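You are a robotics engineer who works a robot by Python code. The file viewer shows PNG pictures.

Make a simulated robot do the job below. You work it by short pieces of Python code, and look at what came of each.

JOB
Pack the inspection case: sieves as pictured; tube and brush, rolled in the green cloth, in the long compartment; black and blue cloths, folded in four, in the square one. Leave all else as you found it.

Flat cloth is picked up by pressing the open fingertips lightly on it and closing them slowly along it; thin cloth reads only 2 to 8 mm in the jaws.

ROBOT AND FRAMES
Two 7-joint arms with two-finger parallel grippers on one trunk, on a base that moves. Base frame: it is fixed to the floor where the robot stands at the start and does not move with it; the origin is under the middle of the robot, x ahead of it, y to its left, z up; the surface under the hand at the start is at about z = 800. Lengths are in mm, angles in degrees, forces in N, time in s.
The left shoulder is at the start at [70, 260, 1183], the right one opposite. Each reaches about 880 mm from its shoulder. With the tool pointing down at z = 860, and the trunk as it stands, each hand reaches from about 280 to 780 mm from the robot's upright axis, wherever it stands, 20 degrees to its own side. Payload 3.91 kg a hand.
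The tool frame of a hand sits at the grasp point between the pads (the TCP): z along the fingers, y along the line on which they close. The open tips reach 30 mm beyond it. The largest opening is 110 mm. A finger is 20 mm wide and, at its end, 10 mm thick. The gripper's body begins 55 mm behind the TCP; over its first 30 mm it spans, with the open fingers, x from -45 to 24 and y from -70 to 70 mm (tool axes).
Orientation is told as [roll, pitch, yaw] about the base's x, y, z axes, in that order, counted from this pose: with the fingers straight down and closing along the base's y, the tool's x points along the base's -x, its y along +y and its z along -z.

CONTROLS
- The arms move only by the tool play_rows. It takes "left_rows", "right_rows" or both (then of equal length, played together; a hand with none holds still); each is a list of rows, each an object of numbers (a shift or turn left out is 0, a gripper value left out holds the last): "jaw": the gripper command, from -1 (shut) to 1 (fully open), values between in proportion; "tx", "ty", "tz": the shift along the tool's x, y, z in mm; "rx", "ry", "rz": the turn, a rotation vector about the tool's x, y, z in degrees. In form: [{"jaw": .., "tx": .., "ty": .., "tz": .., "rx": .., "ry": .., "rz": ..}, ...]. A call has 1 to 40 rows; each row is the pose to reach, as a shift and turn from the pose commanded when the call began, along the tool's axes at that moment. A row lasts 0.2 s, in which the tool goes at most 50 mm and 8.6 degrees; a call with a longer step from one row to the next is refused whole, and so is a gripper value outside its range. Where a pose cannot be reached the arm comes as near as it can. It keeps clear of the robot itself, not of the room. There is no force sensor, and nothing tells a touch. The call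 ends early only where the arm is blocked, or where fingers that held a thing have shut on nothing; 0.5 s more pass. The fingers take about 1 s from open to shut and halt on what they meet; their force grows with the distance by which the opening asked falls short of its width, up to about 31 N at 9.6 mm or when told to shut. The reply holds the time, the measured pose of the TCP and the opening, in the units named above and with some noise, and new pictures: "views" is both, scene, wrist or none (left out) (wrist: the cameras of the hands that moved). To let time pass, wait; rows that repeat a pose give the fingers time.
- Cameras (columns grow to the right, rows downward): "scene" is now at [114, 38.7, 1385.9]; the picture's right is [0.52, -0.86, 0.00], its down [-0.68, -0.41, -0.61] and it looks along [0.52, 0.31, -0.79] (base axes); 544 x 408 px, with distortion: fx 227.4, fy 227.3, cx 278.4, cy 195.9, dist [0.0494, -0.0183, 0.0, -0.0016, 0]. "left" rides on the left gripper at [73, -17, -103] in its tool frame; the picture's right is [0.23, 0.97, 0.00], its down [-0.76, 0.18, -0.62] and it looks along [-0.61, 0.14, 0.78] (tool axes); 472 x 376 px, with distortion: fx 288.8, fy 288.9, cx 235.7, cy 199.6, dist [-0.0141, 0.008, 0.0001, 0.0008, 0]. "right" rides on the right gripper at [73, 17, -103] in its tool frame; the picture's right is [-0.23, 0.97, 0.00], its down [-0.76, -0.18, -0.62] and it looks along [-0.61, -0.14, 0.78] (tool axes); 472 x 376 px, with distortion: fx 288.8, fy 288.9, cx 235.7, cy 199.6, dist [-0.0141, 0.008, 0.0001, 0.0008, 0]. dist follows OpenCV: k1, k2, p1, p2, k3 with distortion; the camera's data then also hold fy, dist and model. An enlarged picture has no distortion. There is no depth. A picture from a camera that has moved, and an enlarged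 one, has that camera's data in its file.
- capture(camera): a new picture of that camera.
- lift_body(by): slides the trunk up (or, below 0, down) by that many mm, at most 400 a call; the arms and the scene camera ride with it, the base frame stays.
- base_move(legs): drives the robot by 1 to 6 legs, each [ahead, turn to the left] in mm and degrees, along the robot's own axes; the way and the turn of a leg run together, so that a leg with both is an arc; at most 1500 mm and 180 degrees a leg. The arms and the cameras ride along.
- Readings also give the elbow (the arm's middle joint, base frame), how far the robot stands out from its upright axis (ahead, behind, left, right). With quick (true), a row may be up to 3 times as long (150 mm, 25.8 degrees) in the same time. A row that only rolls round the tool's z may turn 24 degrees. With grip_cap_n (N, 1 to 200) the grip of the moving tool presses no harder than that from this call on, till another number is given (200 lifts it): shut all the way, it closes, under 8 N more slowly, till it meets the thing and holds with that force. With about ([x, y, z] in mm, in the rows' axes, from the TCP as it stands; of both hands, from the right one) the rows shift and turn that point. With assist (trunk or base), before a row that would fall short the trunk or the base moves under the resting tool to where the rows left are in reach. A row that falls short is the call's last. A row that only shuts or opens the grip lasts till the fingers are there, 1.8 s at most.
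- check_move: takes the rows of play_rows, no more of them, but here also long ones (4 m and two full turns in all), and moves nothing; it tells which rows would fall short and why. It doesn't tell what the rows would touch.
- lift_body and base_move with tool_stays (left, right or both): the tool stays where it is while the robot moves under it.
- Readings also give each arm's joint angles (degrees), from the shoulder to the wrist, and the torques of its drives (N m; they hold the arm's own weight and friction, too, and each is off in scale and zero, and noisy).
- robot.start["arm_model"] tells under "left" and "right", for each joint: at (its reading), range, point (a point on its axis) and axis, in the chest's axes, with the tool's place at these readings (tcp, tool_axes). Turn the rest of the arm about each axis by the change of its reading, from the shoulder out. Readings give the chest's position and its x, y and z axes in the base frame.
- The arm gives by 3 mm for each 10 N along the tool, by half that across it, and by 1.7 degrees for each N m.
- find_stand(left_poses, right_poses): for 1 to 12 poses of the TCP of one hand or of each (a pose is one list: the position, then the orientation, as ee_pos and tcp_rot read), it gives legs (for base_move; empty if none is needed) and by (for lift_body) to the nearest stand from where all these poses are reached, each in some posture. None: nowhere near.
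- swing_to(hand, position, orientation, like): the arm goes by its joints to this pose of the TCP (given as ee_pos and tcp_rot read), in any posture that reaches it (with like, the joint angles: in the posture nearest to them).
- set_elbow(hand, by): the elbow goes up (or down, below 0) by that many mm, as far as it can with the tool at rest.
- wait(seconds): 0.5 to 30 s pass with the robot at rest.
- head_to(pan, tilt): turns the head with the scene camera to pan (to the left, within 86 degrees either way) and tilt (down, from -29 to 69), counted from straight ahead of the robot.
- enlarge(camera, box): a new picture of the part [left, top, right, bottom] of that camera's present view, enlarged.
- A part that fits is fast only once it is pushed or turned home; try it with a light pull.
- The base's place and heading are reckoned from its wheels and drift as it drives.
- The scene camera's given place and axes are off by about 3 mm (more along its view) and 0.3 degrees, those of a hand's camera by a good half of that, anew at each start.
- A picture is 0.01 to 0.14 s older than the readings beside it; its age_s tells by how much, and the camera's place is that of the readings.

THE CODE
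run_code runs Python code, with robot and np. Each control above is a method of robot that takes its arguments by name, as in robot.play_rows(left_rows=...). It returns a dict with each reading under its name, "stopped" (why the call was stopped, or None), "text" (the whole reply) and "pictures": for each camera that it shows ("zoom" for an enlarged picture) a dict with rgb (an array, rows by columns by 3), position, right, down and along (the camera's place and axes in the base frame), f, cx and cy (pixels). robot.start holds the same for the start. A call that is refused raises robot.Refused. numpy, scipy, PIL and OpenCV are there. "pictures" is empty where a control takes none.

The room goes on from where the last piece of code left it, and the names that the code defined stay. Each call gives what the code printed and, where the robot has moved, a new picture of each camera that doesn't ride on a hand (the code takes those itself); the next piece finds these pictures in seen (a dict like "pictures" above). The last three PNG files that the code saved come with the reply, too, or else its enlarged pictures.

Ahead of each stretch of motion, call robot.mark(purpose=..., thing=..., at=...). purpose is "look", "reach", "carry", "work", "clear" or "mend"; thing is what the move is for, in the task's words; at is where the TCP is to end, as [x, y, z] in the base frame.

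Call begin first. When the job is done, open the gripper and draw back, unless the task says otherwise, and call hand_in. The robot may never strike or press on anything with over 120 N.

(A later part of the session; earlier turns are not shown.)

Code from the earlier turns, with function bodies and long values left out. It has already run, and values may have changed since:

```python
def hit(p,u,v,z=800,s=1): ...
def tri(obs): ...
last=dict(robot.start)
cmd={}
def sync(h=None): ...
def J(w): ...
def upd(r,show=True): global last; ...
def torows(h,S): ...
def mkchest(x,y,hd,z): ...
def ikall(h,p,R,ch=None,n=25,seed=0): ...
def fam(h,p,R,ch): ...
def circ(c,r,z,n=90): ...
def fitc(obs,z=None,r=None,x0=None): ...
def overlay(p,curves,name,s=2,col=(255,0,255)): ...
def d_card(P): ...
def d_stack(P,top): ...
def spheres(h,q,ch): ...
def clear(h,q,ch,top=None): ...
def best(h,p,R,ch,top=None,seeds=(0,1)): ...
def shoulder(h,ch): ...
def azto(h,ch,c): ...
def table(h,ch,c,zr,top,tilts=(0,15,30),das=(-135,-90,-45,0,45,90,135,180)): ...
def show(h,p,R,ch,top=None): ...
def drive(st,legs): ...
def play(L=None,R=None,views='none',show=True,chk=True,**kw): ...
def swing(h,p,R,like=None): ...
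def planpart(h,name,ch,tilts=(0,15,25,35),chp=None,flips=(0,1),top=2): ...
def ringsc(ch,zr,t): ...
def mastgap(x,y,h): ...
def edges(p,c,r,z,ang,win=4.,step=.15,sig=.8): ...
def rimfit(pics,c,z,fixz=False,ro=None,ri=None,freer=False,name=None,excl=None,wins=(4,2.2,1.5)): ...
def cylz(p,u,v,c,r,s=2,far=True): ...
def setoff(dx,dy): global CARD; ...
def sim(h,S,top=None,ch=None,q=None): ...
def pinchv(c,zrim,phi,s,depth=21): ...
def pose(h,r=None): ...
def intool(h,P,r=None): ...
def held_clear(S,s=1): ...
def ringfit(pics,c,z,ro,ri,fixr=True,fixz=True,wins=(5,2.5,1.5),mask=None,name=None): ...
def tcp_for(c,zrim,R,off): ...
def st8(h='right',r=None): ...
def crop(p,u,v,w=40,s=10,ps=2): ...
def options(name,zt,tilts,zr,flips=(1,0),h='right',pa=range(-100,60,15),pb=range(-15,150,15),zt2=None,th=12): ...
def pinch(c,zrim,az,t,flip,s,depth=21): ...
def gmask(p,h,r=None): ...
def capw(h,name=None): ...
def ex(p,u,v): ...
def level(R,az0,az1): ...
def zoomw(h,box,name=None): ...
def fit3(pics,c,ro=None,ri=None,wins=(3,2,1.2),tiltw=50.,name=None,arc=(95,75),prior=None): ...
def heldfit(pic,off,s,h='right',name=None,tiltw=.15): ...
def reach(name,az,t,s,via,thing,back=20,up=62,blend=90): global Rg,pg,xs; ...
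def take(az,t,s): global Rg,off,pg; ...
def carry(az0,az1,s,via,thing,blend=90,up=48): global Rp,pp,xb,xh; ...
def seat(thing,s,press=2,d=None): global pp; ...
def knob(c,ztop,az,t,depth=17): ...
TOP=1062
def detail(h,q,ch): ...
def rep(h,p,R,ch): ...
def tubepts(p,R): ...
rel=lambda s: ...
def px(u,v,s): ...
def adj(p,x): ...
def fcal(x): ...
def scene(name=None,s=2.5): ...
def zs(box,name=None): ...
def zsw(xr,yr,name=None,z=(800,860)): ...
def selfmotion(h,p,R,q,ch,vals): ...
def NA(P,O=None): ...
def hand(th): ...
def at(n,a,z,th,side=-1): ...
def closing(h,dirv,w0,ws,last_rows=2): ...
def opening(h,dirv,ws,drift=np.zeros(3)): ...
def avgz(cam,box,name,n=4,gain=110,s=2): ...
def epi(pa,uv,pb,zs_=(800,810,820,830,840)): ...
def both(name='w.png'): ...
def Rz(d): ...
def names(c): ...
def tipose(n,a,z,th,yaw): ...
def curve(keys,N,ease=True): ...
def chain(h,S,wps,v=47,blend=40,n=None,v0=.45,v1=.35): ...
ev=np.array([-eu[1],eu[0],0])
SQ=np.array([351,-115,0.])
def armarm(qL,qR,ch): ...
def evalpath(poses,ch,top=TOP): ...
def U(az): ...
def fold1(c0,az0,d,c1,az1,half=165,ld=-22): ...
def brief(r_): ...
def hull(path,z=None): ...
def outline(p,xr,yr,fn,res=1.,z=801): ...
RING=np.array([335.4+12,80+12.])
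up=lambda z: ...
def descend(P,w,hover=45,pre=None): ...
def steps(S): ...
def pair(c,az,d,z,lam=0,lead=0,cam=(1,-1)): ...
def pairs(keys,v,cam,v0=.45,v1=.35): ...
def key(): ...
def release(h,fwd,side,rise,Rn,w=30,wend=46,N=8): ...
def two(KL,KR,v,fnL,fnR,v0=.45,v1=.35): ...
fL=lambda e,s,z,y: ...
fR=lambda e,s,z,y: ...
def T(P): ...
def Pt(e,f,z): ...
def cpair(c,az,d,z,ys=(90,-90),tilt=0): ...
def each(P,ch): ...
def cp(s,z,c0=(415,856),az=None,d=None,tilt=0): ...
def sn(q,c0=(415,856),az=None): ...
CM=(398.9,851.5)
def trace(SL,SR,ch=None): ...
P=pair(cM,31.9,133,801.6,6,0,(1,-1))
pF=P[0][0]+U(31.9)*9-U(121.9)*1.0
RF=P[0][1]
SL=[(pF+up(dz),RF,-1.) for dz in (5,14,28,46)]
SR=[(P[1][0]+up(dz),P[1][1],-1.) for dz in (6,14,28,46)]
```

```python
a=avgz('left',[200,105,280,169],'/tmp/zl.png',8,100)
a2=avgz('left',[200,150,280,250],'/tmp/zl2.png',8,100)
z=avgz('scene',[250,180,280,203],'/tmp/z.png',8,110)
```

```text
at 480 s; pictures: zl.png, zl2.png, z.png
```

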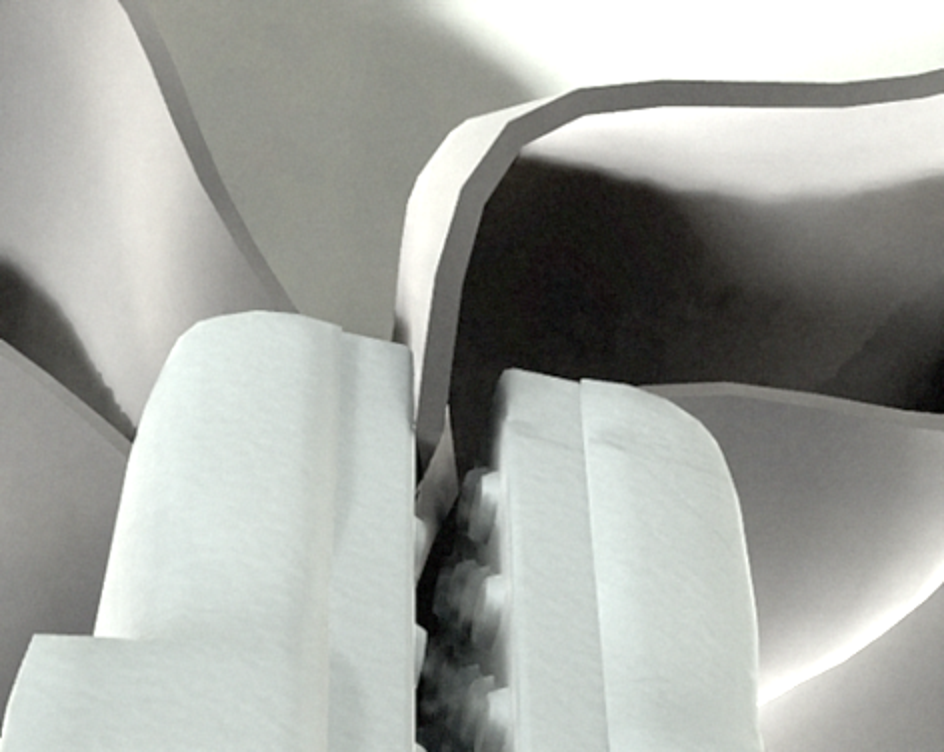

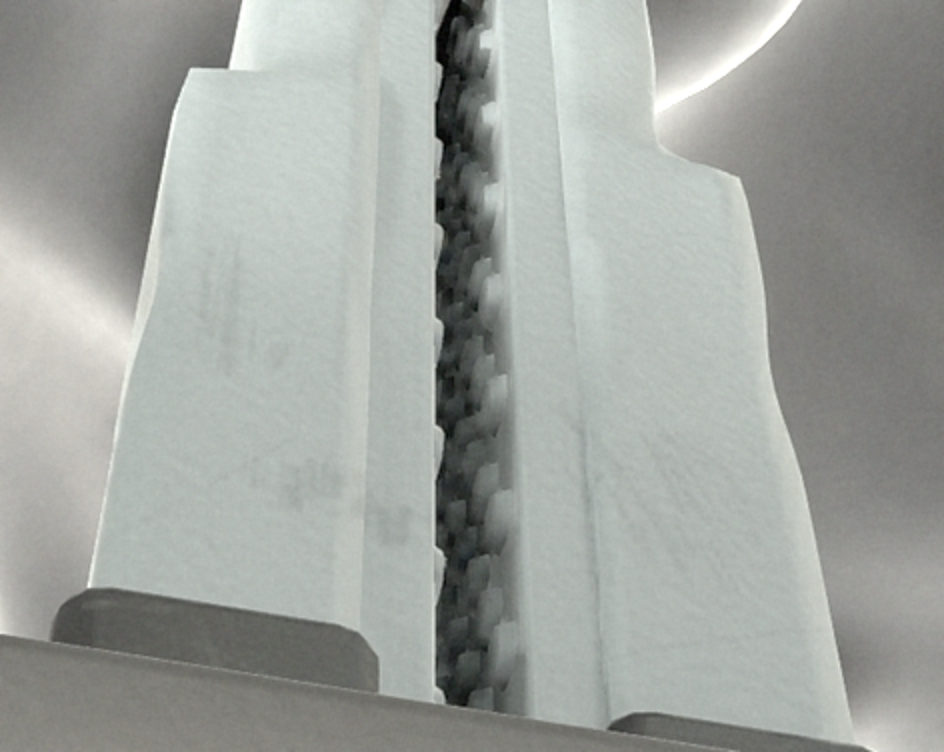

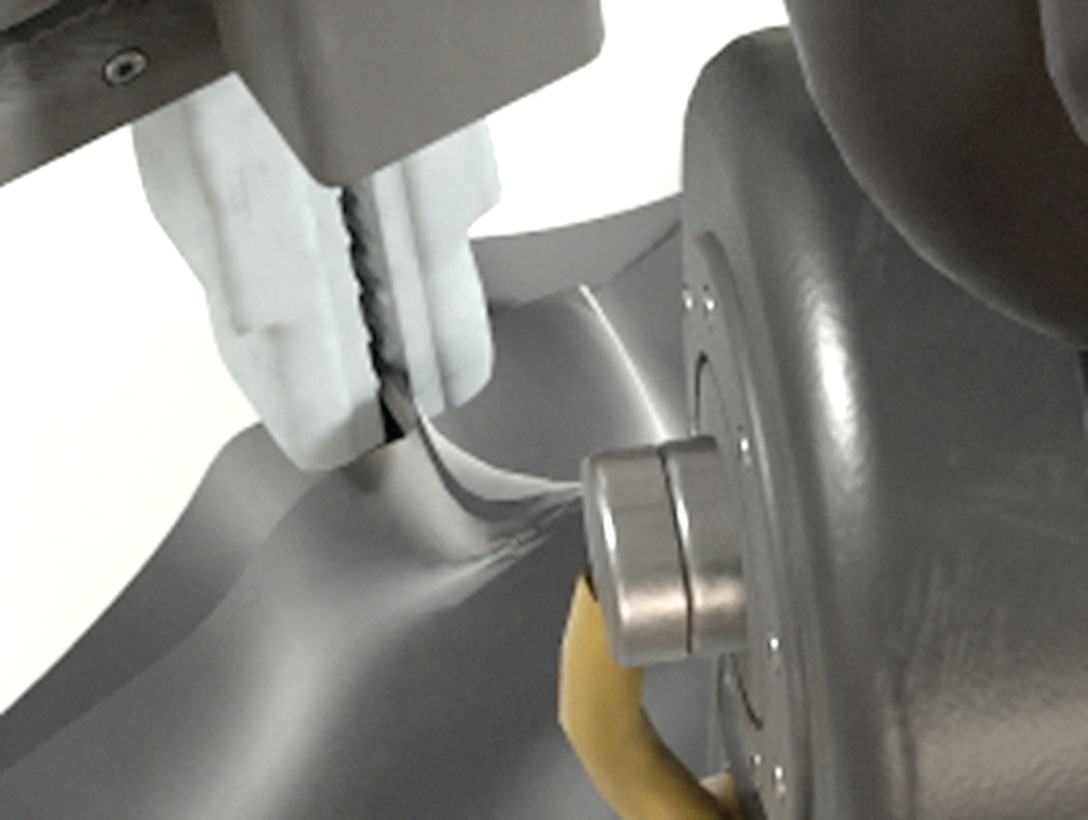

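```python
pG=pF+U(31.9)*9
robot.mark(purpose='mend',thing='black cloth',at=list(np.round(pG+up(24))))
SL=[(pF+up(dz),RF,J(w)) for dz,w in ((36,0),(26,0),(22,0),(22,20),(22,42))]+[(pG+up(24),RF,J(44))]*2
SR=[(P[1][0]+up(dz),P[1][1],-1.) for dz in (36,24,15,10,8)]
r=play(L=SL,R=SR)
pl,pr=both('/tmp/b.png')
a=avgz('left',[130,70,400,285],'/tmp/zl.png',5,90)
z=avgz('scene',[215,170,325,255],'/tmp/z.png',4,110)
```

```text
t 481.8 stopped None
  left [402.3, 852.9, 854.1] [-0.4, -6.0, -148.2] w 44.4 elb [321.0, 1038.0, 1242.0] q [82.2, 3.6, -120.5, 72.0, -57.3, 7.5, 12.9]
  right [268.8, 770.7, 839.0] [0.2, -6.0, 31.9] w 5.2 elb [306.0, 544.0, 1189.0] q [73.3, 0.7, -113.2, 98.5, -66.3, -25.3, 154.5]
  chest [-122.9, 780.5, 1309.3] base [-124.2, 782.1, -0.2]
at 482 s; pictures: scene, b.png, zl.png, z.png
```

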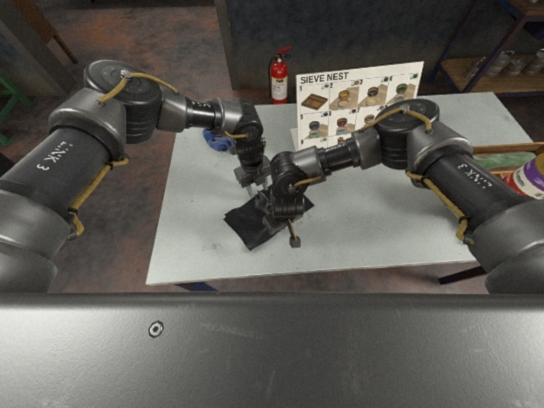

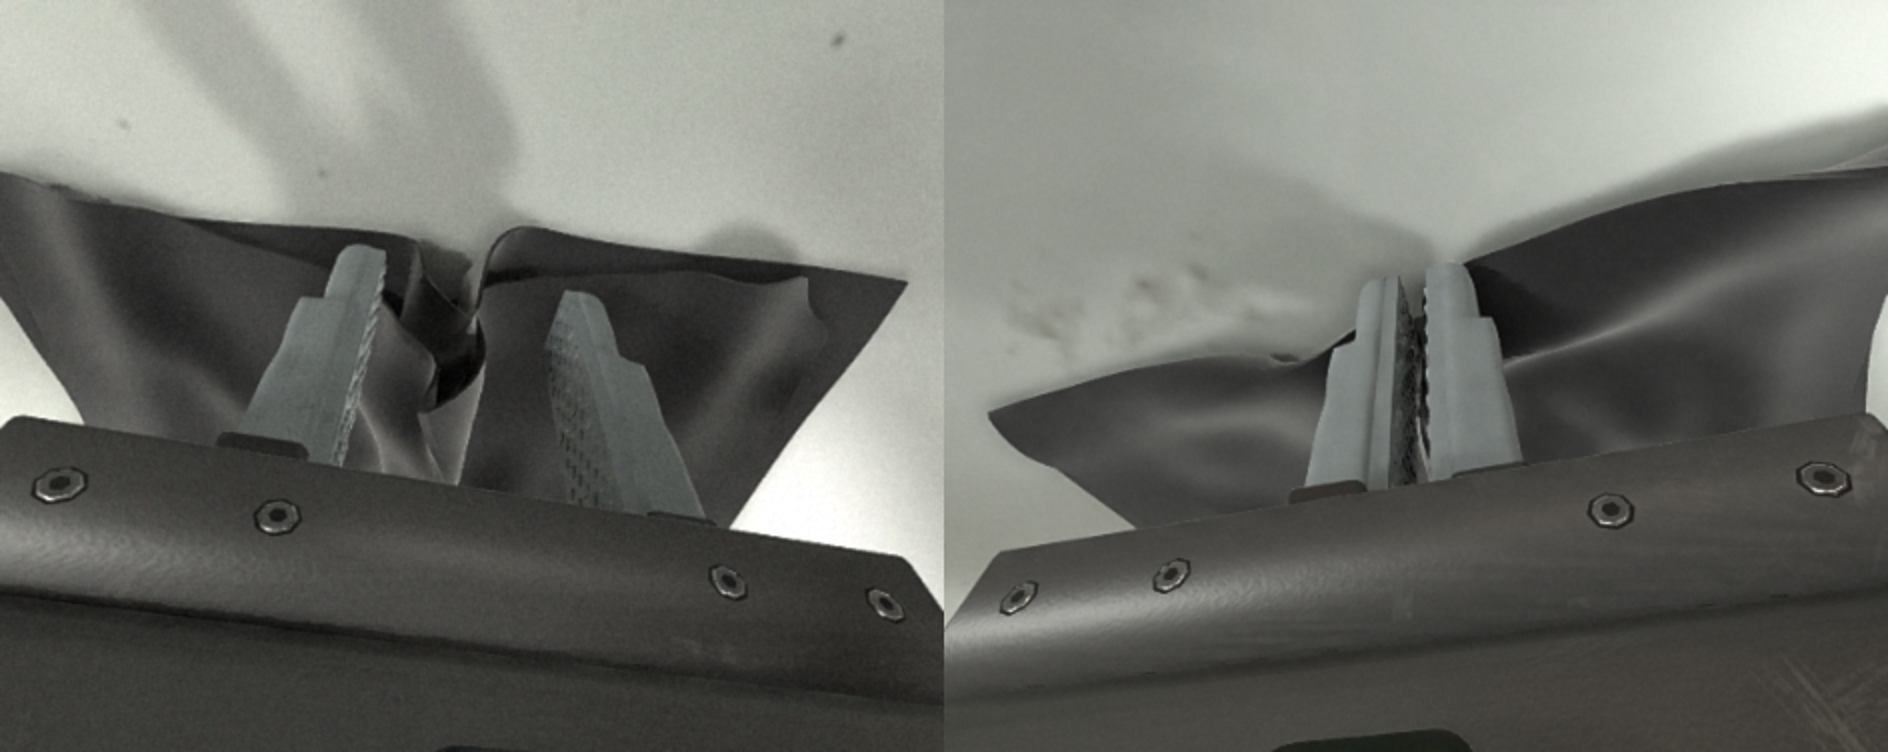

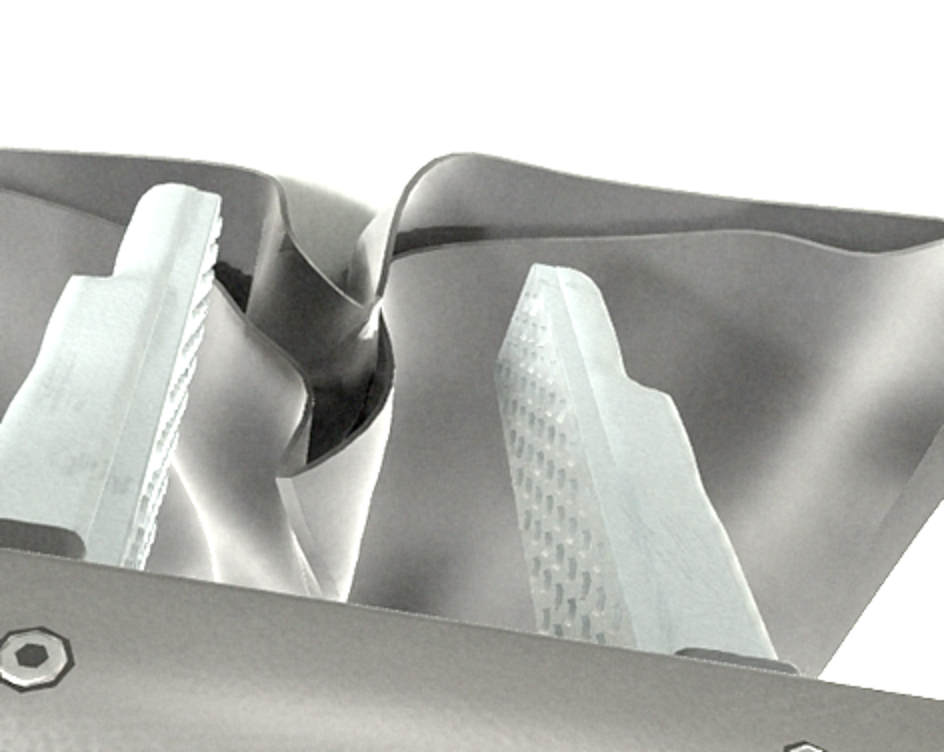

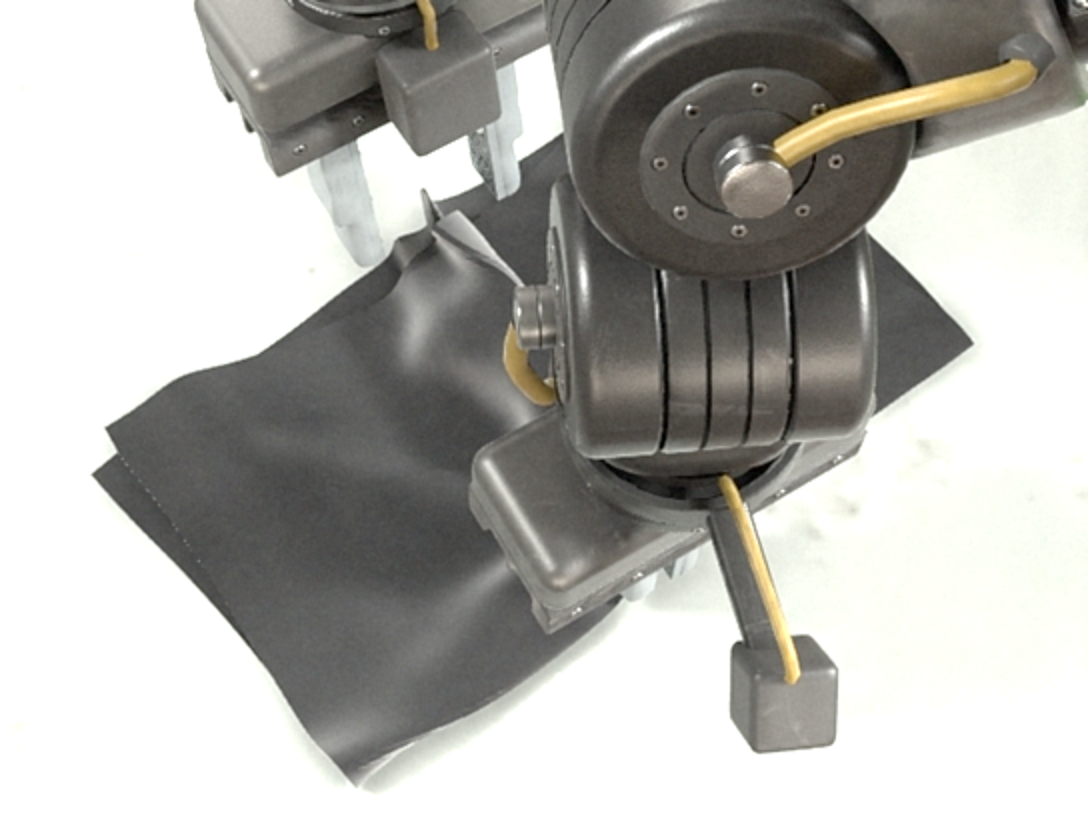

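```python
for nm,A_,B_ in [('low apex',(372,303),(424,188)),('top apex',(285,478),(436,227)),('top sh',(385,400),(459,211))]:
    q,e=tri([(a,*A_,2),(z,*B_,2)]); print(nm,q,sn(q,CM,121.9),e)
print('low edge',[sn(hit(a,u,v,801,2),CM,121.9).tolist() for u,v in [(0,150),(150,158),(250,168),(460,152),(600,178),(800,203)]])
print('top edge',[sn(hit(a,u,v,802,2),CM,121.9).tolist() for u,v in [(0,188),(120,222),(215,278),(395,257),(500,241),(740,231)]])
print('LR',sn(hit(pl,907,282,801,2),CM,121.9),'TRcorner',sn(hit(pl,806,279,808,2),CM,121.9))
for nm,(u,v) in dict(LL=(91,474),TL=(105,429),foldL=(357,787),foldR=(973,344)).items(): print(nm,sn(hit(z,u,v,813 if 'fold' in nm else 801,2),CM,121.9))
print('tip L',sn(cmd['left'][0]+30*RF[:,2],CM,121.9),'tip R',sn(cmd['right'][0]+30*cmd['right'][1][:,2],CM,121.9))
```

```text
low apex [401.8 853.7 832.3] [3.6 0.3] [1.4, 1.4]
top apex [377.7 847.2 846.1] [-20.3   7.6] [1.5, 1.5]
top sh [391.4 840.6 834.1] [-12.1  -5.3] [1.5, 1.5]
low edge [[-4.5, 59.7], [-0.0, 35.9], [2.1, 20.0], [13.0, -12.1], [14.1, -35.2], [17.7, -68.3]]
top edge [[-10.9, 59.5], [-12.5, 39.8], [-19.8, 22.9], [-7.8, -6.7], [-0.4, -23.1], [11.1, -60.9]]
LR [  23.3 -125.3] TRcorner [ 20.3 -91.5]
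LL [-19.9 149.6]
TL [ -6.8 138.2]
foldL [-169.   123.5]
foldR [-143.1 -136.8]
tip L [ 1.  -0.5] tip R [-150.     0.5]
at 482 s; pictures: none, as the robot has not moved
```

```python
pG=pG-U(31.9)*4+U(121.9)*3+up(4.5)
robot.mark(purpose='mend',thing='black cloth',at=list(np.round(pG)))
SL=[(pG+up(dz),RF,J(w)) for dz,w in ((11,44),(3,42),(0,37),(0,31),(0,25),(0,19),(0,13),(0,6),(0,0),(0,0),(0,0))]
r=play(L=SL)
a=avgz('left',[170,90,330,218],'/tmp/zl.png',5,90)
z=avgz('scene',[240,175,290,213],'/tmp/z.png',4,110)
```

```text
t 499.7 stopped None
  left [397.4, 852.8, 834.8] [-0.5, -6.1, -148.2] w 3.3 elb [318.0, 1035.0, 1228.0] q [80.0, 3.2, -121.2, 70.4, -56.1, 6.7, 12.0]
  right [269.0, 770.8, 838.8] [0.2, -6.0, 31.9] w 5.2 elb [306.0, 544.0, 1189.0] q [73.3, 0.7, -113.2, 98.5, -66.2, -25.3, 154.5]
  chest [-122.9, 780.5, 1309.3] base [-124.2, 782.1, -0.2]
at 500 s; pictures: scene, zl.png, z.png
```

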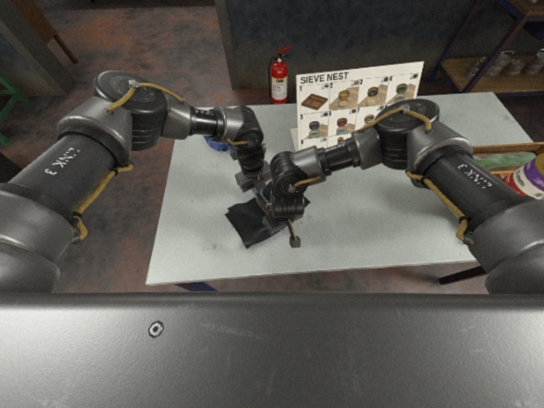

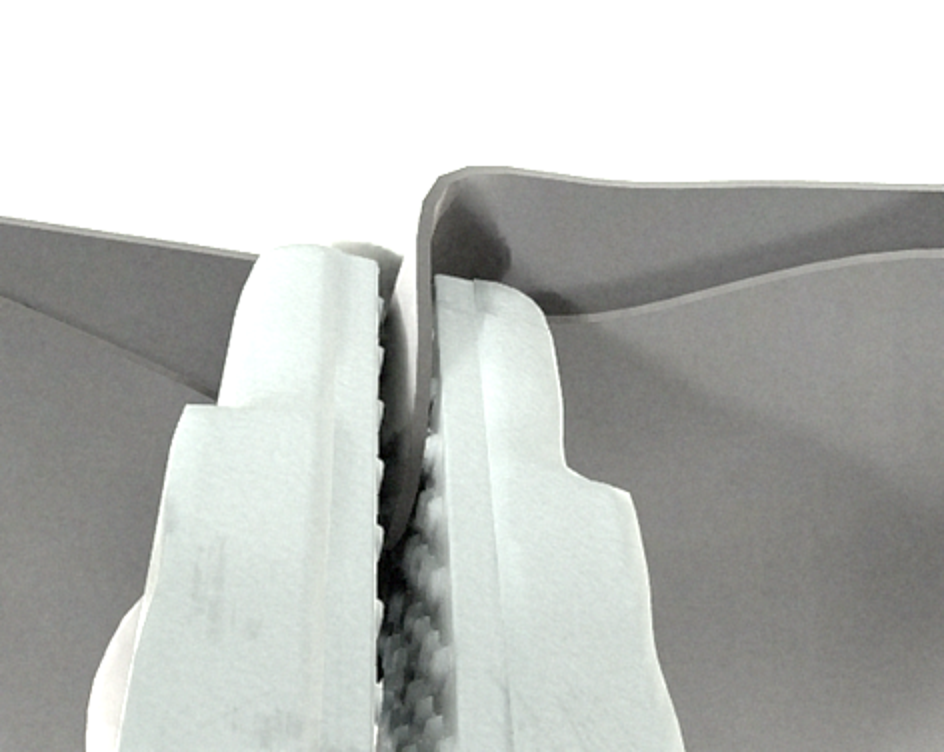

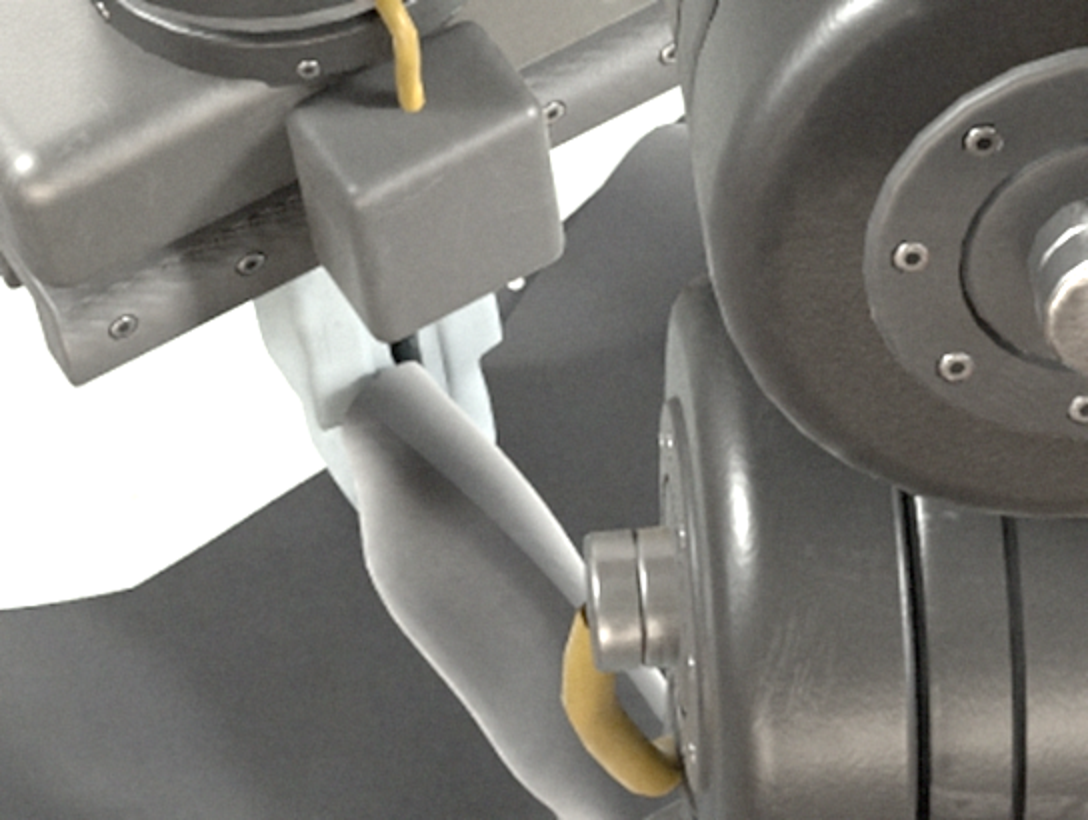

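```python
pR_=cmd['right'][0]; RRn=cmd['right'][1]
robot.mark(purpose='work',thing='black cloth',at=list(np.round(pG+up(85))))
dzs=(5,14,28,45,62,76,85)
SL=[(pG+up(dz),RF,-1.) for dz in dzs]; SR=[(pR_+up(dz-2),RRn,-1.) for dz in dzs]
r=play(L=SL,R=SR)
pl,pr=both('/tmp/b.png')
z=avgz('scene',[215,160,335,250],'/tmp/z.png',4,110)
```

```text
t 501.5 stopped None
  left [397.3, 852.8, 919.6] [-0.5, -6.1, -148.2] w 3.3 elb [326.0, 1055.0, 1291.0] q [89.4, 6.3, -117.4, 81.7, -61.2, 9.1, 18.3]
  right [268.6, 770.4, 921.4] [0.1, -6.2, 31.8] w 5.2 elb [323.0, 548.0, 1262.0] q [84.6, 0.2, -110.7, 109.7, -70.6, -18.0, 166.3]
  chest [-122.9, 780.3, 1308.8] base [-124.2, 782.1, -0.2]
at 502 s; pictures: scene, b.png, z.png
```

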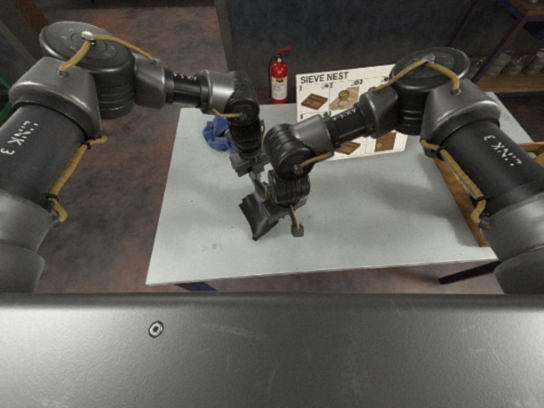

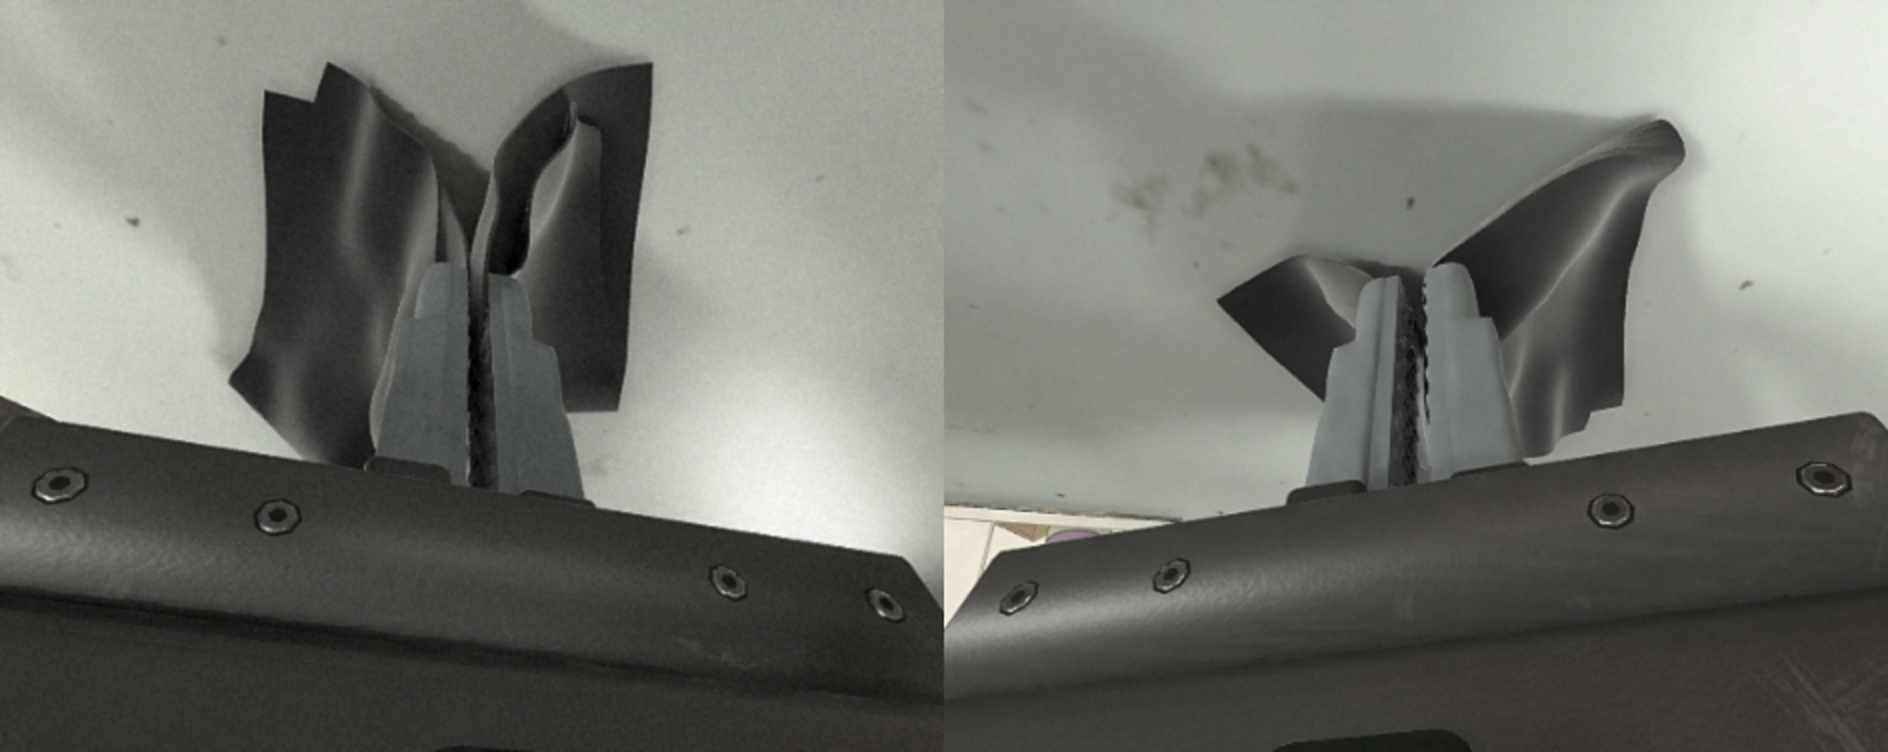

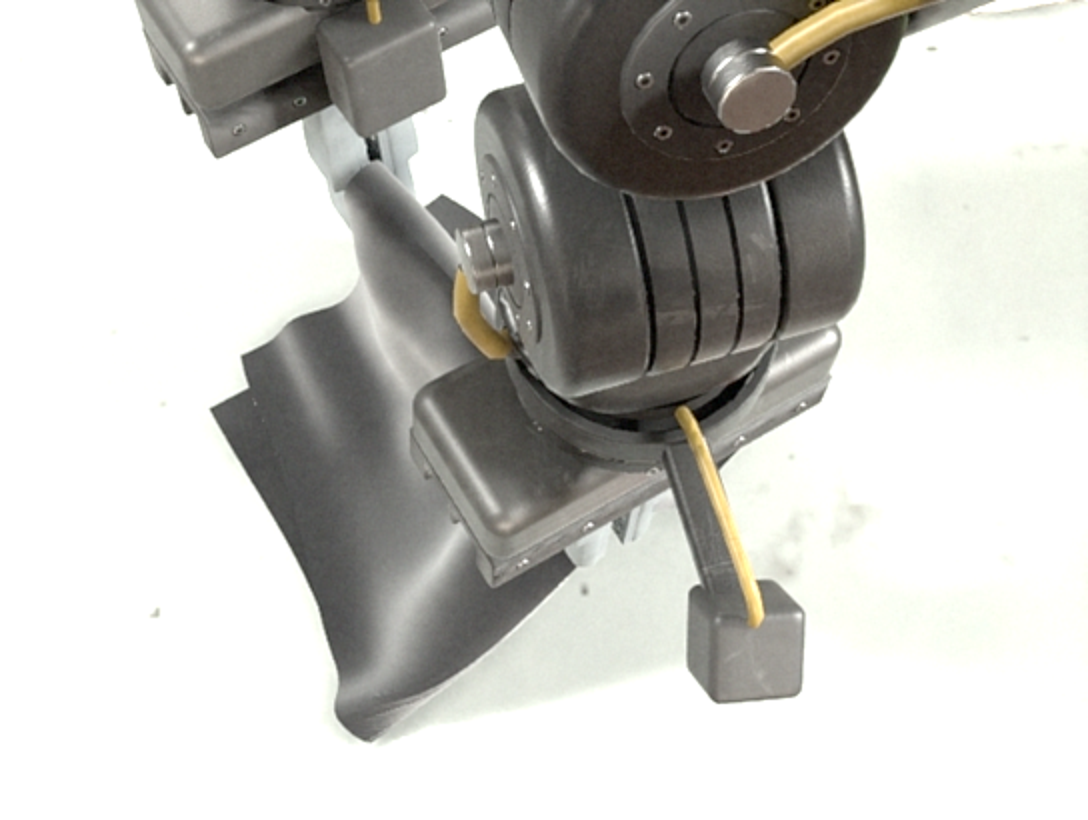

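```python
c,az,d,zt,dz=key(); print(c,az,d,zt,dz)
K=[(c[0],c[1],az,d,zt,6,6,0,dz),(c[0]-8,c[1]+4,az+9,d,940,6,6,0,1),(305,825,52,d+1,1000,6,6,0,0),(280,835,62,d+1,1045,6,6,0,0)]
SL,SR=pairs(K,28,(1,-1))
for o in trace(SL,SR): print(o)
print(robot.check_move(left_rows=torows('left',SL),right_rows=torows('right',SR))['text'])
```

```text
[333.2 812.3   0. ] 32.679486321118475 147.01360481261585 891.1 1.8999999999999773
(66, np.float64(0.0), np.float64(0.0), [90, 8, -116, 85, -62, 8, 22], [86, 0, -110, 111, -71, -16, 164])
(70, np.float64(0.0), np.float64(0.0), [92, 10, -114, 89, -64, 8, 27], [88, 1, -109, 113, -72, -14, 162])
(74, np.float64(0.0), np.float64(0.0), [94, 12, -112, 94, -65, 8, 34], [91, 2, -107, 116, -72, -12, 160])
(75, np.float64(0.0), np.float64(0.0), [96, 15, -110, 98, -67, 8, 40], [94, 2, -105, 118, -73, -9, 158])
(76, np.float64(0.0), np.float64(0.0), [98, 17, -108, 103, -69, 8, 46], [96, 3, -103, 120, -73, -7, 157])
(76, np.float64(0.0), np.float64(0.0), [100, 19, -106, 108, -70, 8, 53], [99, 3, -101, 122, -74, -4, 155])
(76, np.float64(0.0), np.float64(0.0), [101, 21, -104, 113, -71, 9, 60], [101, 3, -100, 124, -74, -1, 153])
(76, np.float64(0.0), np.float64(0.0), [103, 22, -103, 117, -72, 9, 65], [102, 3, -98, 125, -74, 0, 151])
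(76, np.float64(0.1), np.float64(0.1), [103, 23, -103, 118, -72, 10, 68], [103, 3, -98, 125, -74, 1, 150])
every row is in reach
at 502 s; pictures: scene
```

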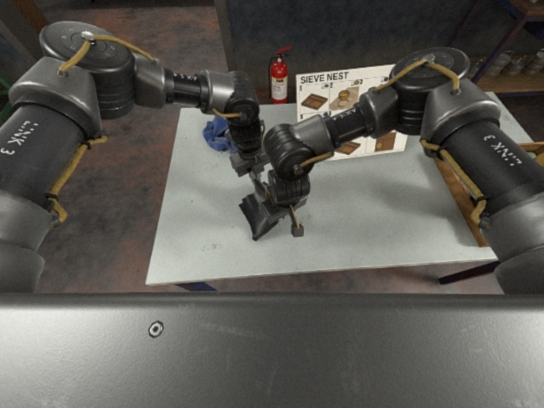

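```python
K=[(c[0],c[1],az,d,zt,6,6,0,dz),(c[0]-3,c[1]+3,az+6,d,945,6,6,0,1),(310,825,50,d+1,1005,6,6,0,0),(280,835,62,d+1,1045,6,6,0,0)]
SL,SR=pairs(K,26,(1,-1))
robot.mark(purpose='work',thing='black cloth',at=list(np.round(SL[-1][0])))
r=play(L=SL,R=SR)
pl,pr=both('/tmp/b.png')
p=scene('/tmp/s.png',2)
z=avgz('scene',[195,150,325,270],'/tmp/z.png',4,110)
```

```text
t 504.1 stopped None
  left [317.1, 901.8, 1074.1] [-0.1, -6.0, -118.5] w 3.3 elb [299.0, 1153.0, 1398.0] q [105.4, 21.8, -106.2, 118.1, -68.6, 10.2, 67.7]
  right [243.2, 766.4, 1073.3] [-0.1, -6.3, 62.2] w 5.2 elb [315.0, 532.0, 1403.0] q [105.1, 2.8, -101.0, 125.7, -70.0, 0.9, 150.5]
  chest [-122.8, 780.4, 1310.2] base [-124.2, 782.1, -0.2]
at 505 s; pictures: scene, b.png, s.png, z.png
```

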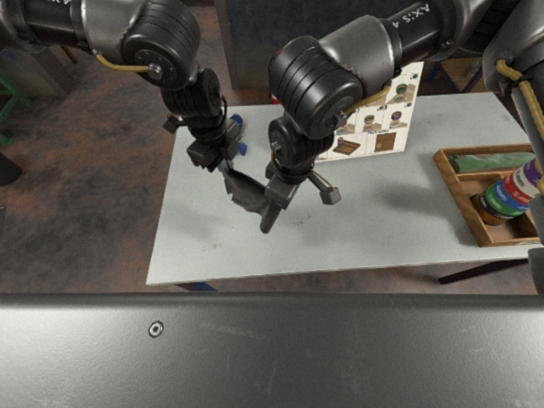

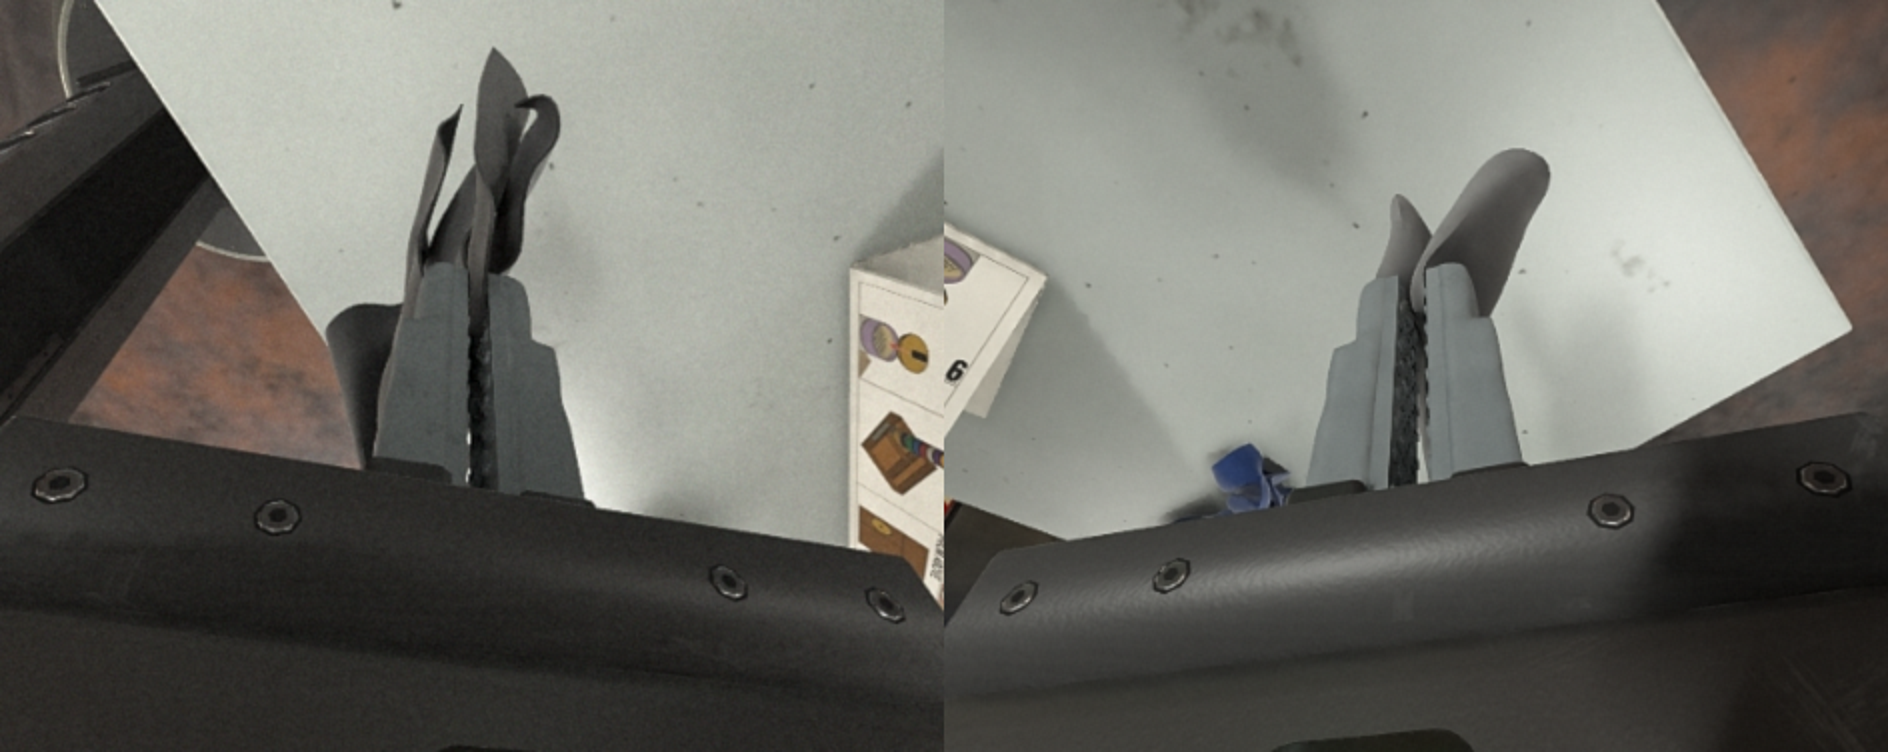

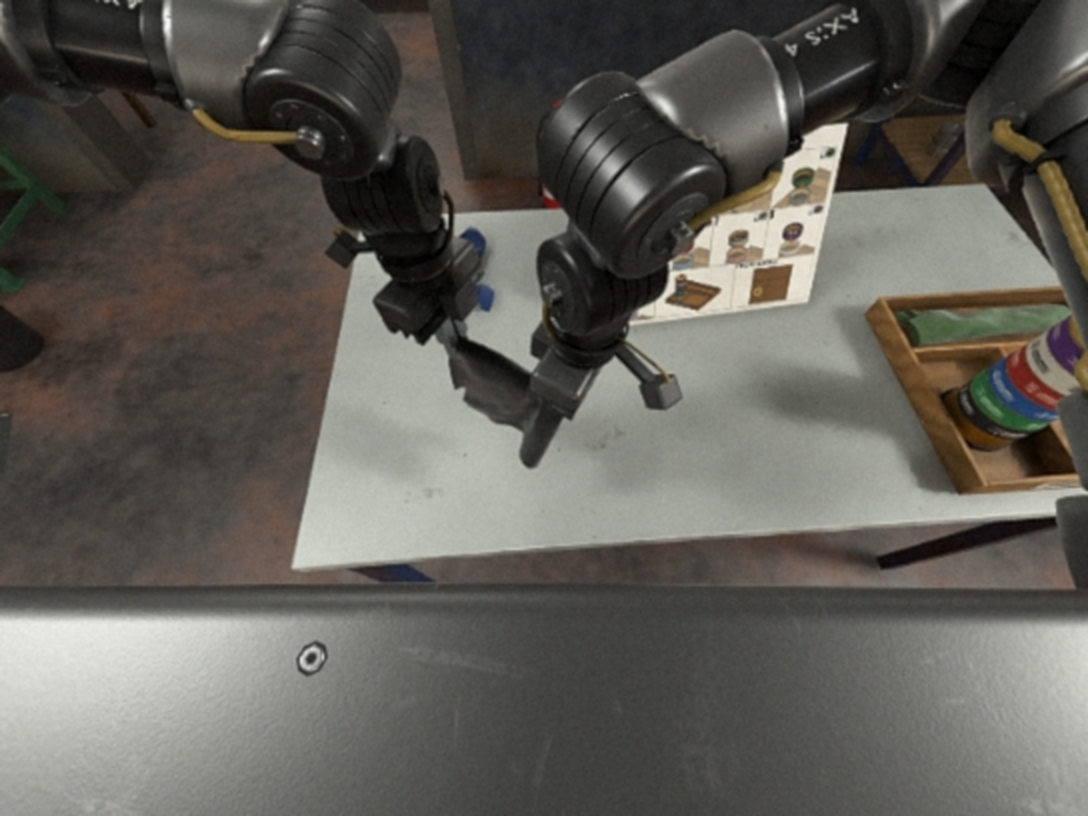

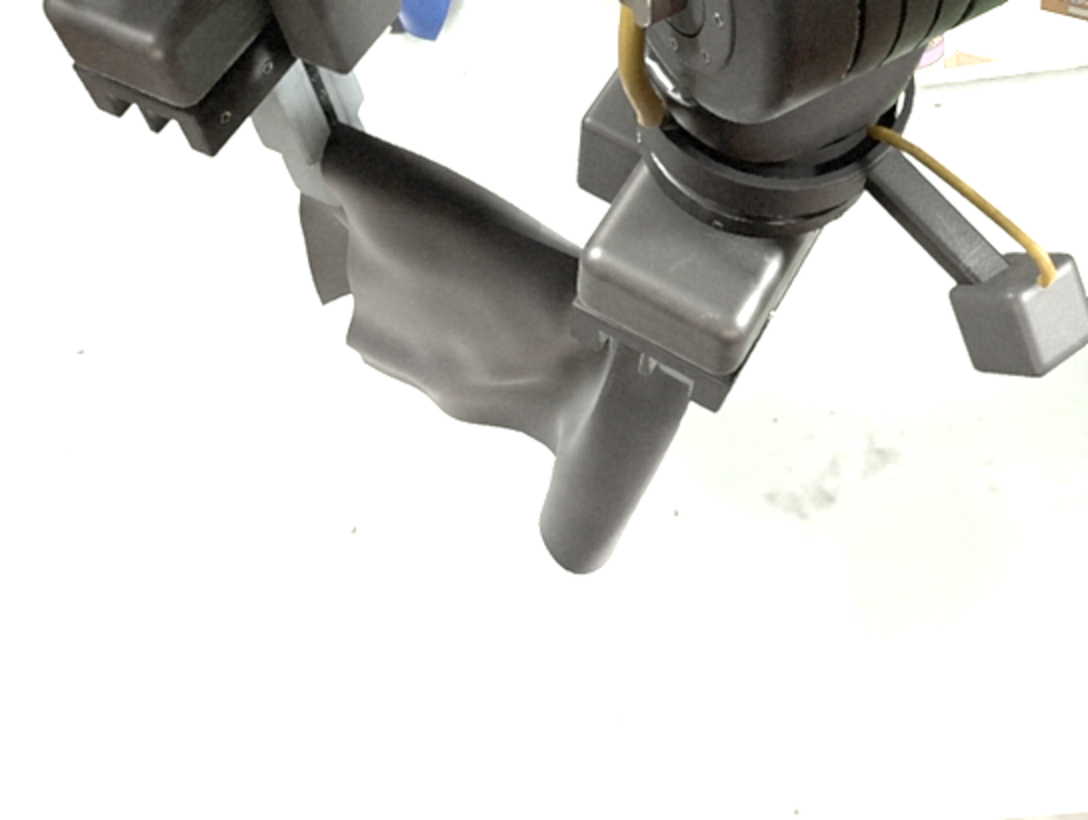

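```python
c,az,d,zt,dz=key()
def rel(q): 
    v=q-c; return np.round([v@U(az),v@U(az+90),q[2]-zt],0)
for nm,obs in dict(LR=[(pl,495,47,2),(z,322,302,2)],TL=[(pl,462,103,2),(z,347,342,2)],fL=[(pl,326,325,2),(z,575,572,2),(pr,1535-944,152,2)]).items():
    q,e=tri(obs); print(nm,rel(q),e)
a=avgz('left',[190,10,310,150],'/tmp/zl.png',5,100)
print(RING, SQ, TOP)
for bx,by in [(60,210),(50,230),(40,200)]:
    ch=mkchest(bx,by,-60,1310)
    SQc=np.array([351-4,-115+13,0.])
    poses=[pair(SQc+ev*v,4.2,148,zz,6,ld,(1,-1)) for v,zz,ld in [(65,1000,0),(60,950,5),(20,900,12),(-40,860,18),(-78,828,18)]]
    print(bx,by,brief(evalpath(poses,ch)), round(mastgap(bx,by,-60)))
```

```text
LR [ 106.    2. -117.] [1.9, 1.9]
TL [  85.   11. -117.] [3.6, 3.6]
fL [ -48.   54. -130.] [2.7, 2.5, 3.3]
[347.4  92. ] [ 351. -115.    0.] 1062
60 210 {'left': (12, 326, 72, 179, [105, 31, -116, 132, -62, 0, 71], [81, 0, -126, 55, -67, 27, 33]), 'right': (11, 476, 86, 105, [104, -12, -107, 121, -64, -3, 157], [75, 6, -108, 79, -59, 6, 99]), 'aa': 69} 57
50 230 {'left': (16, 323, 72, 201, [105, 31, -116, 127, -62, 2, 67], [80, -5, -130, 44, -68, 34, 27]), 'right': (13, 476, 86, 128, [104, -10, -108, 117, -63, -2, 152], [76, 5, -109, 73, -59, 10, 95]), 'aa': 59} 66
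40 200 {'left': (12, 325, 72, 182, [105, 35, -117, 132, -63, 0, 67], [82, 3, -125, 57, -67, 26, 32]), 'right': (9, 476, 86, 107, [103, -14, -106, 116, -65, -2, 155], [75, 3, -108, 75, -59, 7, 99]), 'aa': 69} 78
at 505 s; pictures: zl.png
```

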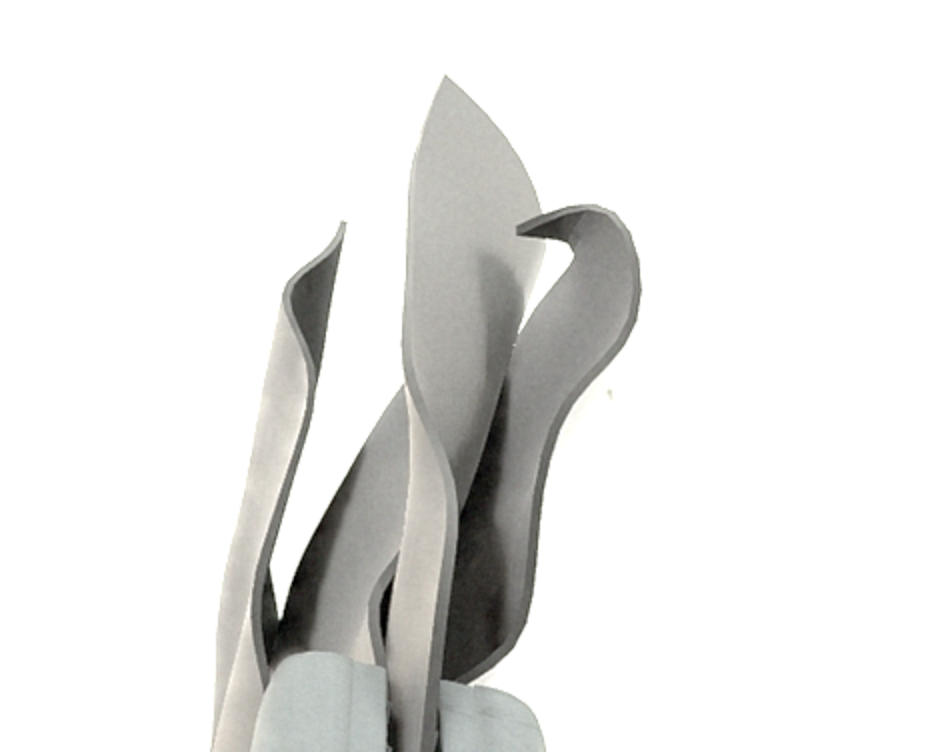

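```python
legs=[[0,-73.2],[525,0],[58,13.4]]
path=drive(tuple(last['robot x, y, heading']),legs); print(hull(path))
# where the hanging cloth passes the nest
b0=np.array(last['robot x, y, heading']); relc=Rz(-b0[2])@(c-[b0[0],b0[1],0])
dm=min(np.linalg.norm((Rz(h_)@(relc+U(az)*k_))[:2]+[x_,y_]-RING) for x_,y_,h_ in path for k_ in (-80,0,110)); print('cloth-nest centre',dm)
```

```text
-> -124 782 -73
  -> 26 279 -73
  -> 49 226 -60
{'lcard': 286, 'lstack': 106, 'lstackH': 71, 'llow': 276, 'lchest': 230, 'rcard': 359, 'rstack': 183, 'rstackH': 127, 'rlow': 99, 'rchest': 147, 'mast': 64}
cloth-nest centre 103.45077224594966
at 505 s; pictures: none, as the robot has not moved
```

```python
robot.mark(purpose='carry',thing='black cloth',at=[370,-92,1074])
r=robot.base_move(legs=legs); upd(r,True); sync()
print(r['stopped'])
pl,pr=both('/tmp/b.png')
p=scene('/tmp/s.png',2.5)
```

```text
t 513.1 stopped None
  left [407.4, -85.6, 1074.5] [-0.1, -5.8, -176.5] w 3.3 elb [613.0, 61.0, 1398.0] q [105.3, 21.9, -106.1, 118.3, -68.9, 10.0, 68.4]
  right [253.4, -94.2, 1073.6] [0.0, -6.3, 3.6] w 5.2 elb [92.0, -278.0, 1403.0] q [105.0, 2.8, -100.9, 125.6, -70.0, 0.9, 150.4]
  chest [73.7, 225.5, 1310.2] base [75.1, 223.9, -58.4]
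None
at 514 s; pictures: scene, b.png, s.png
```

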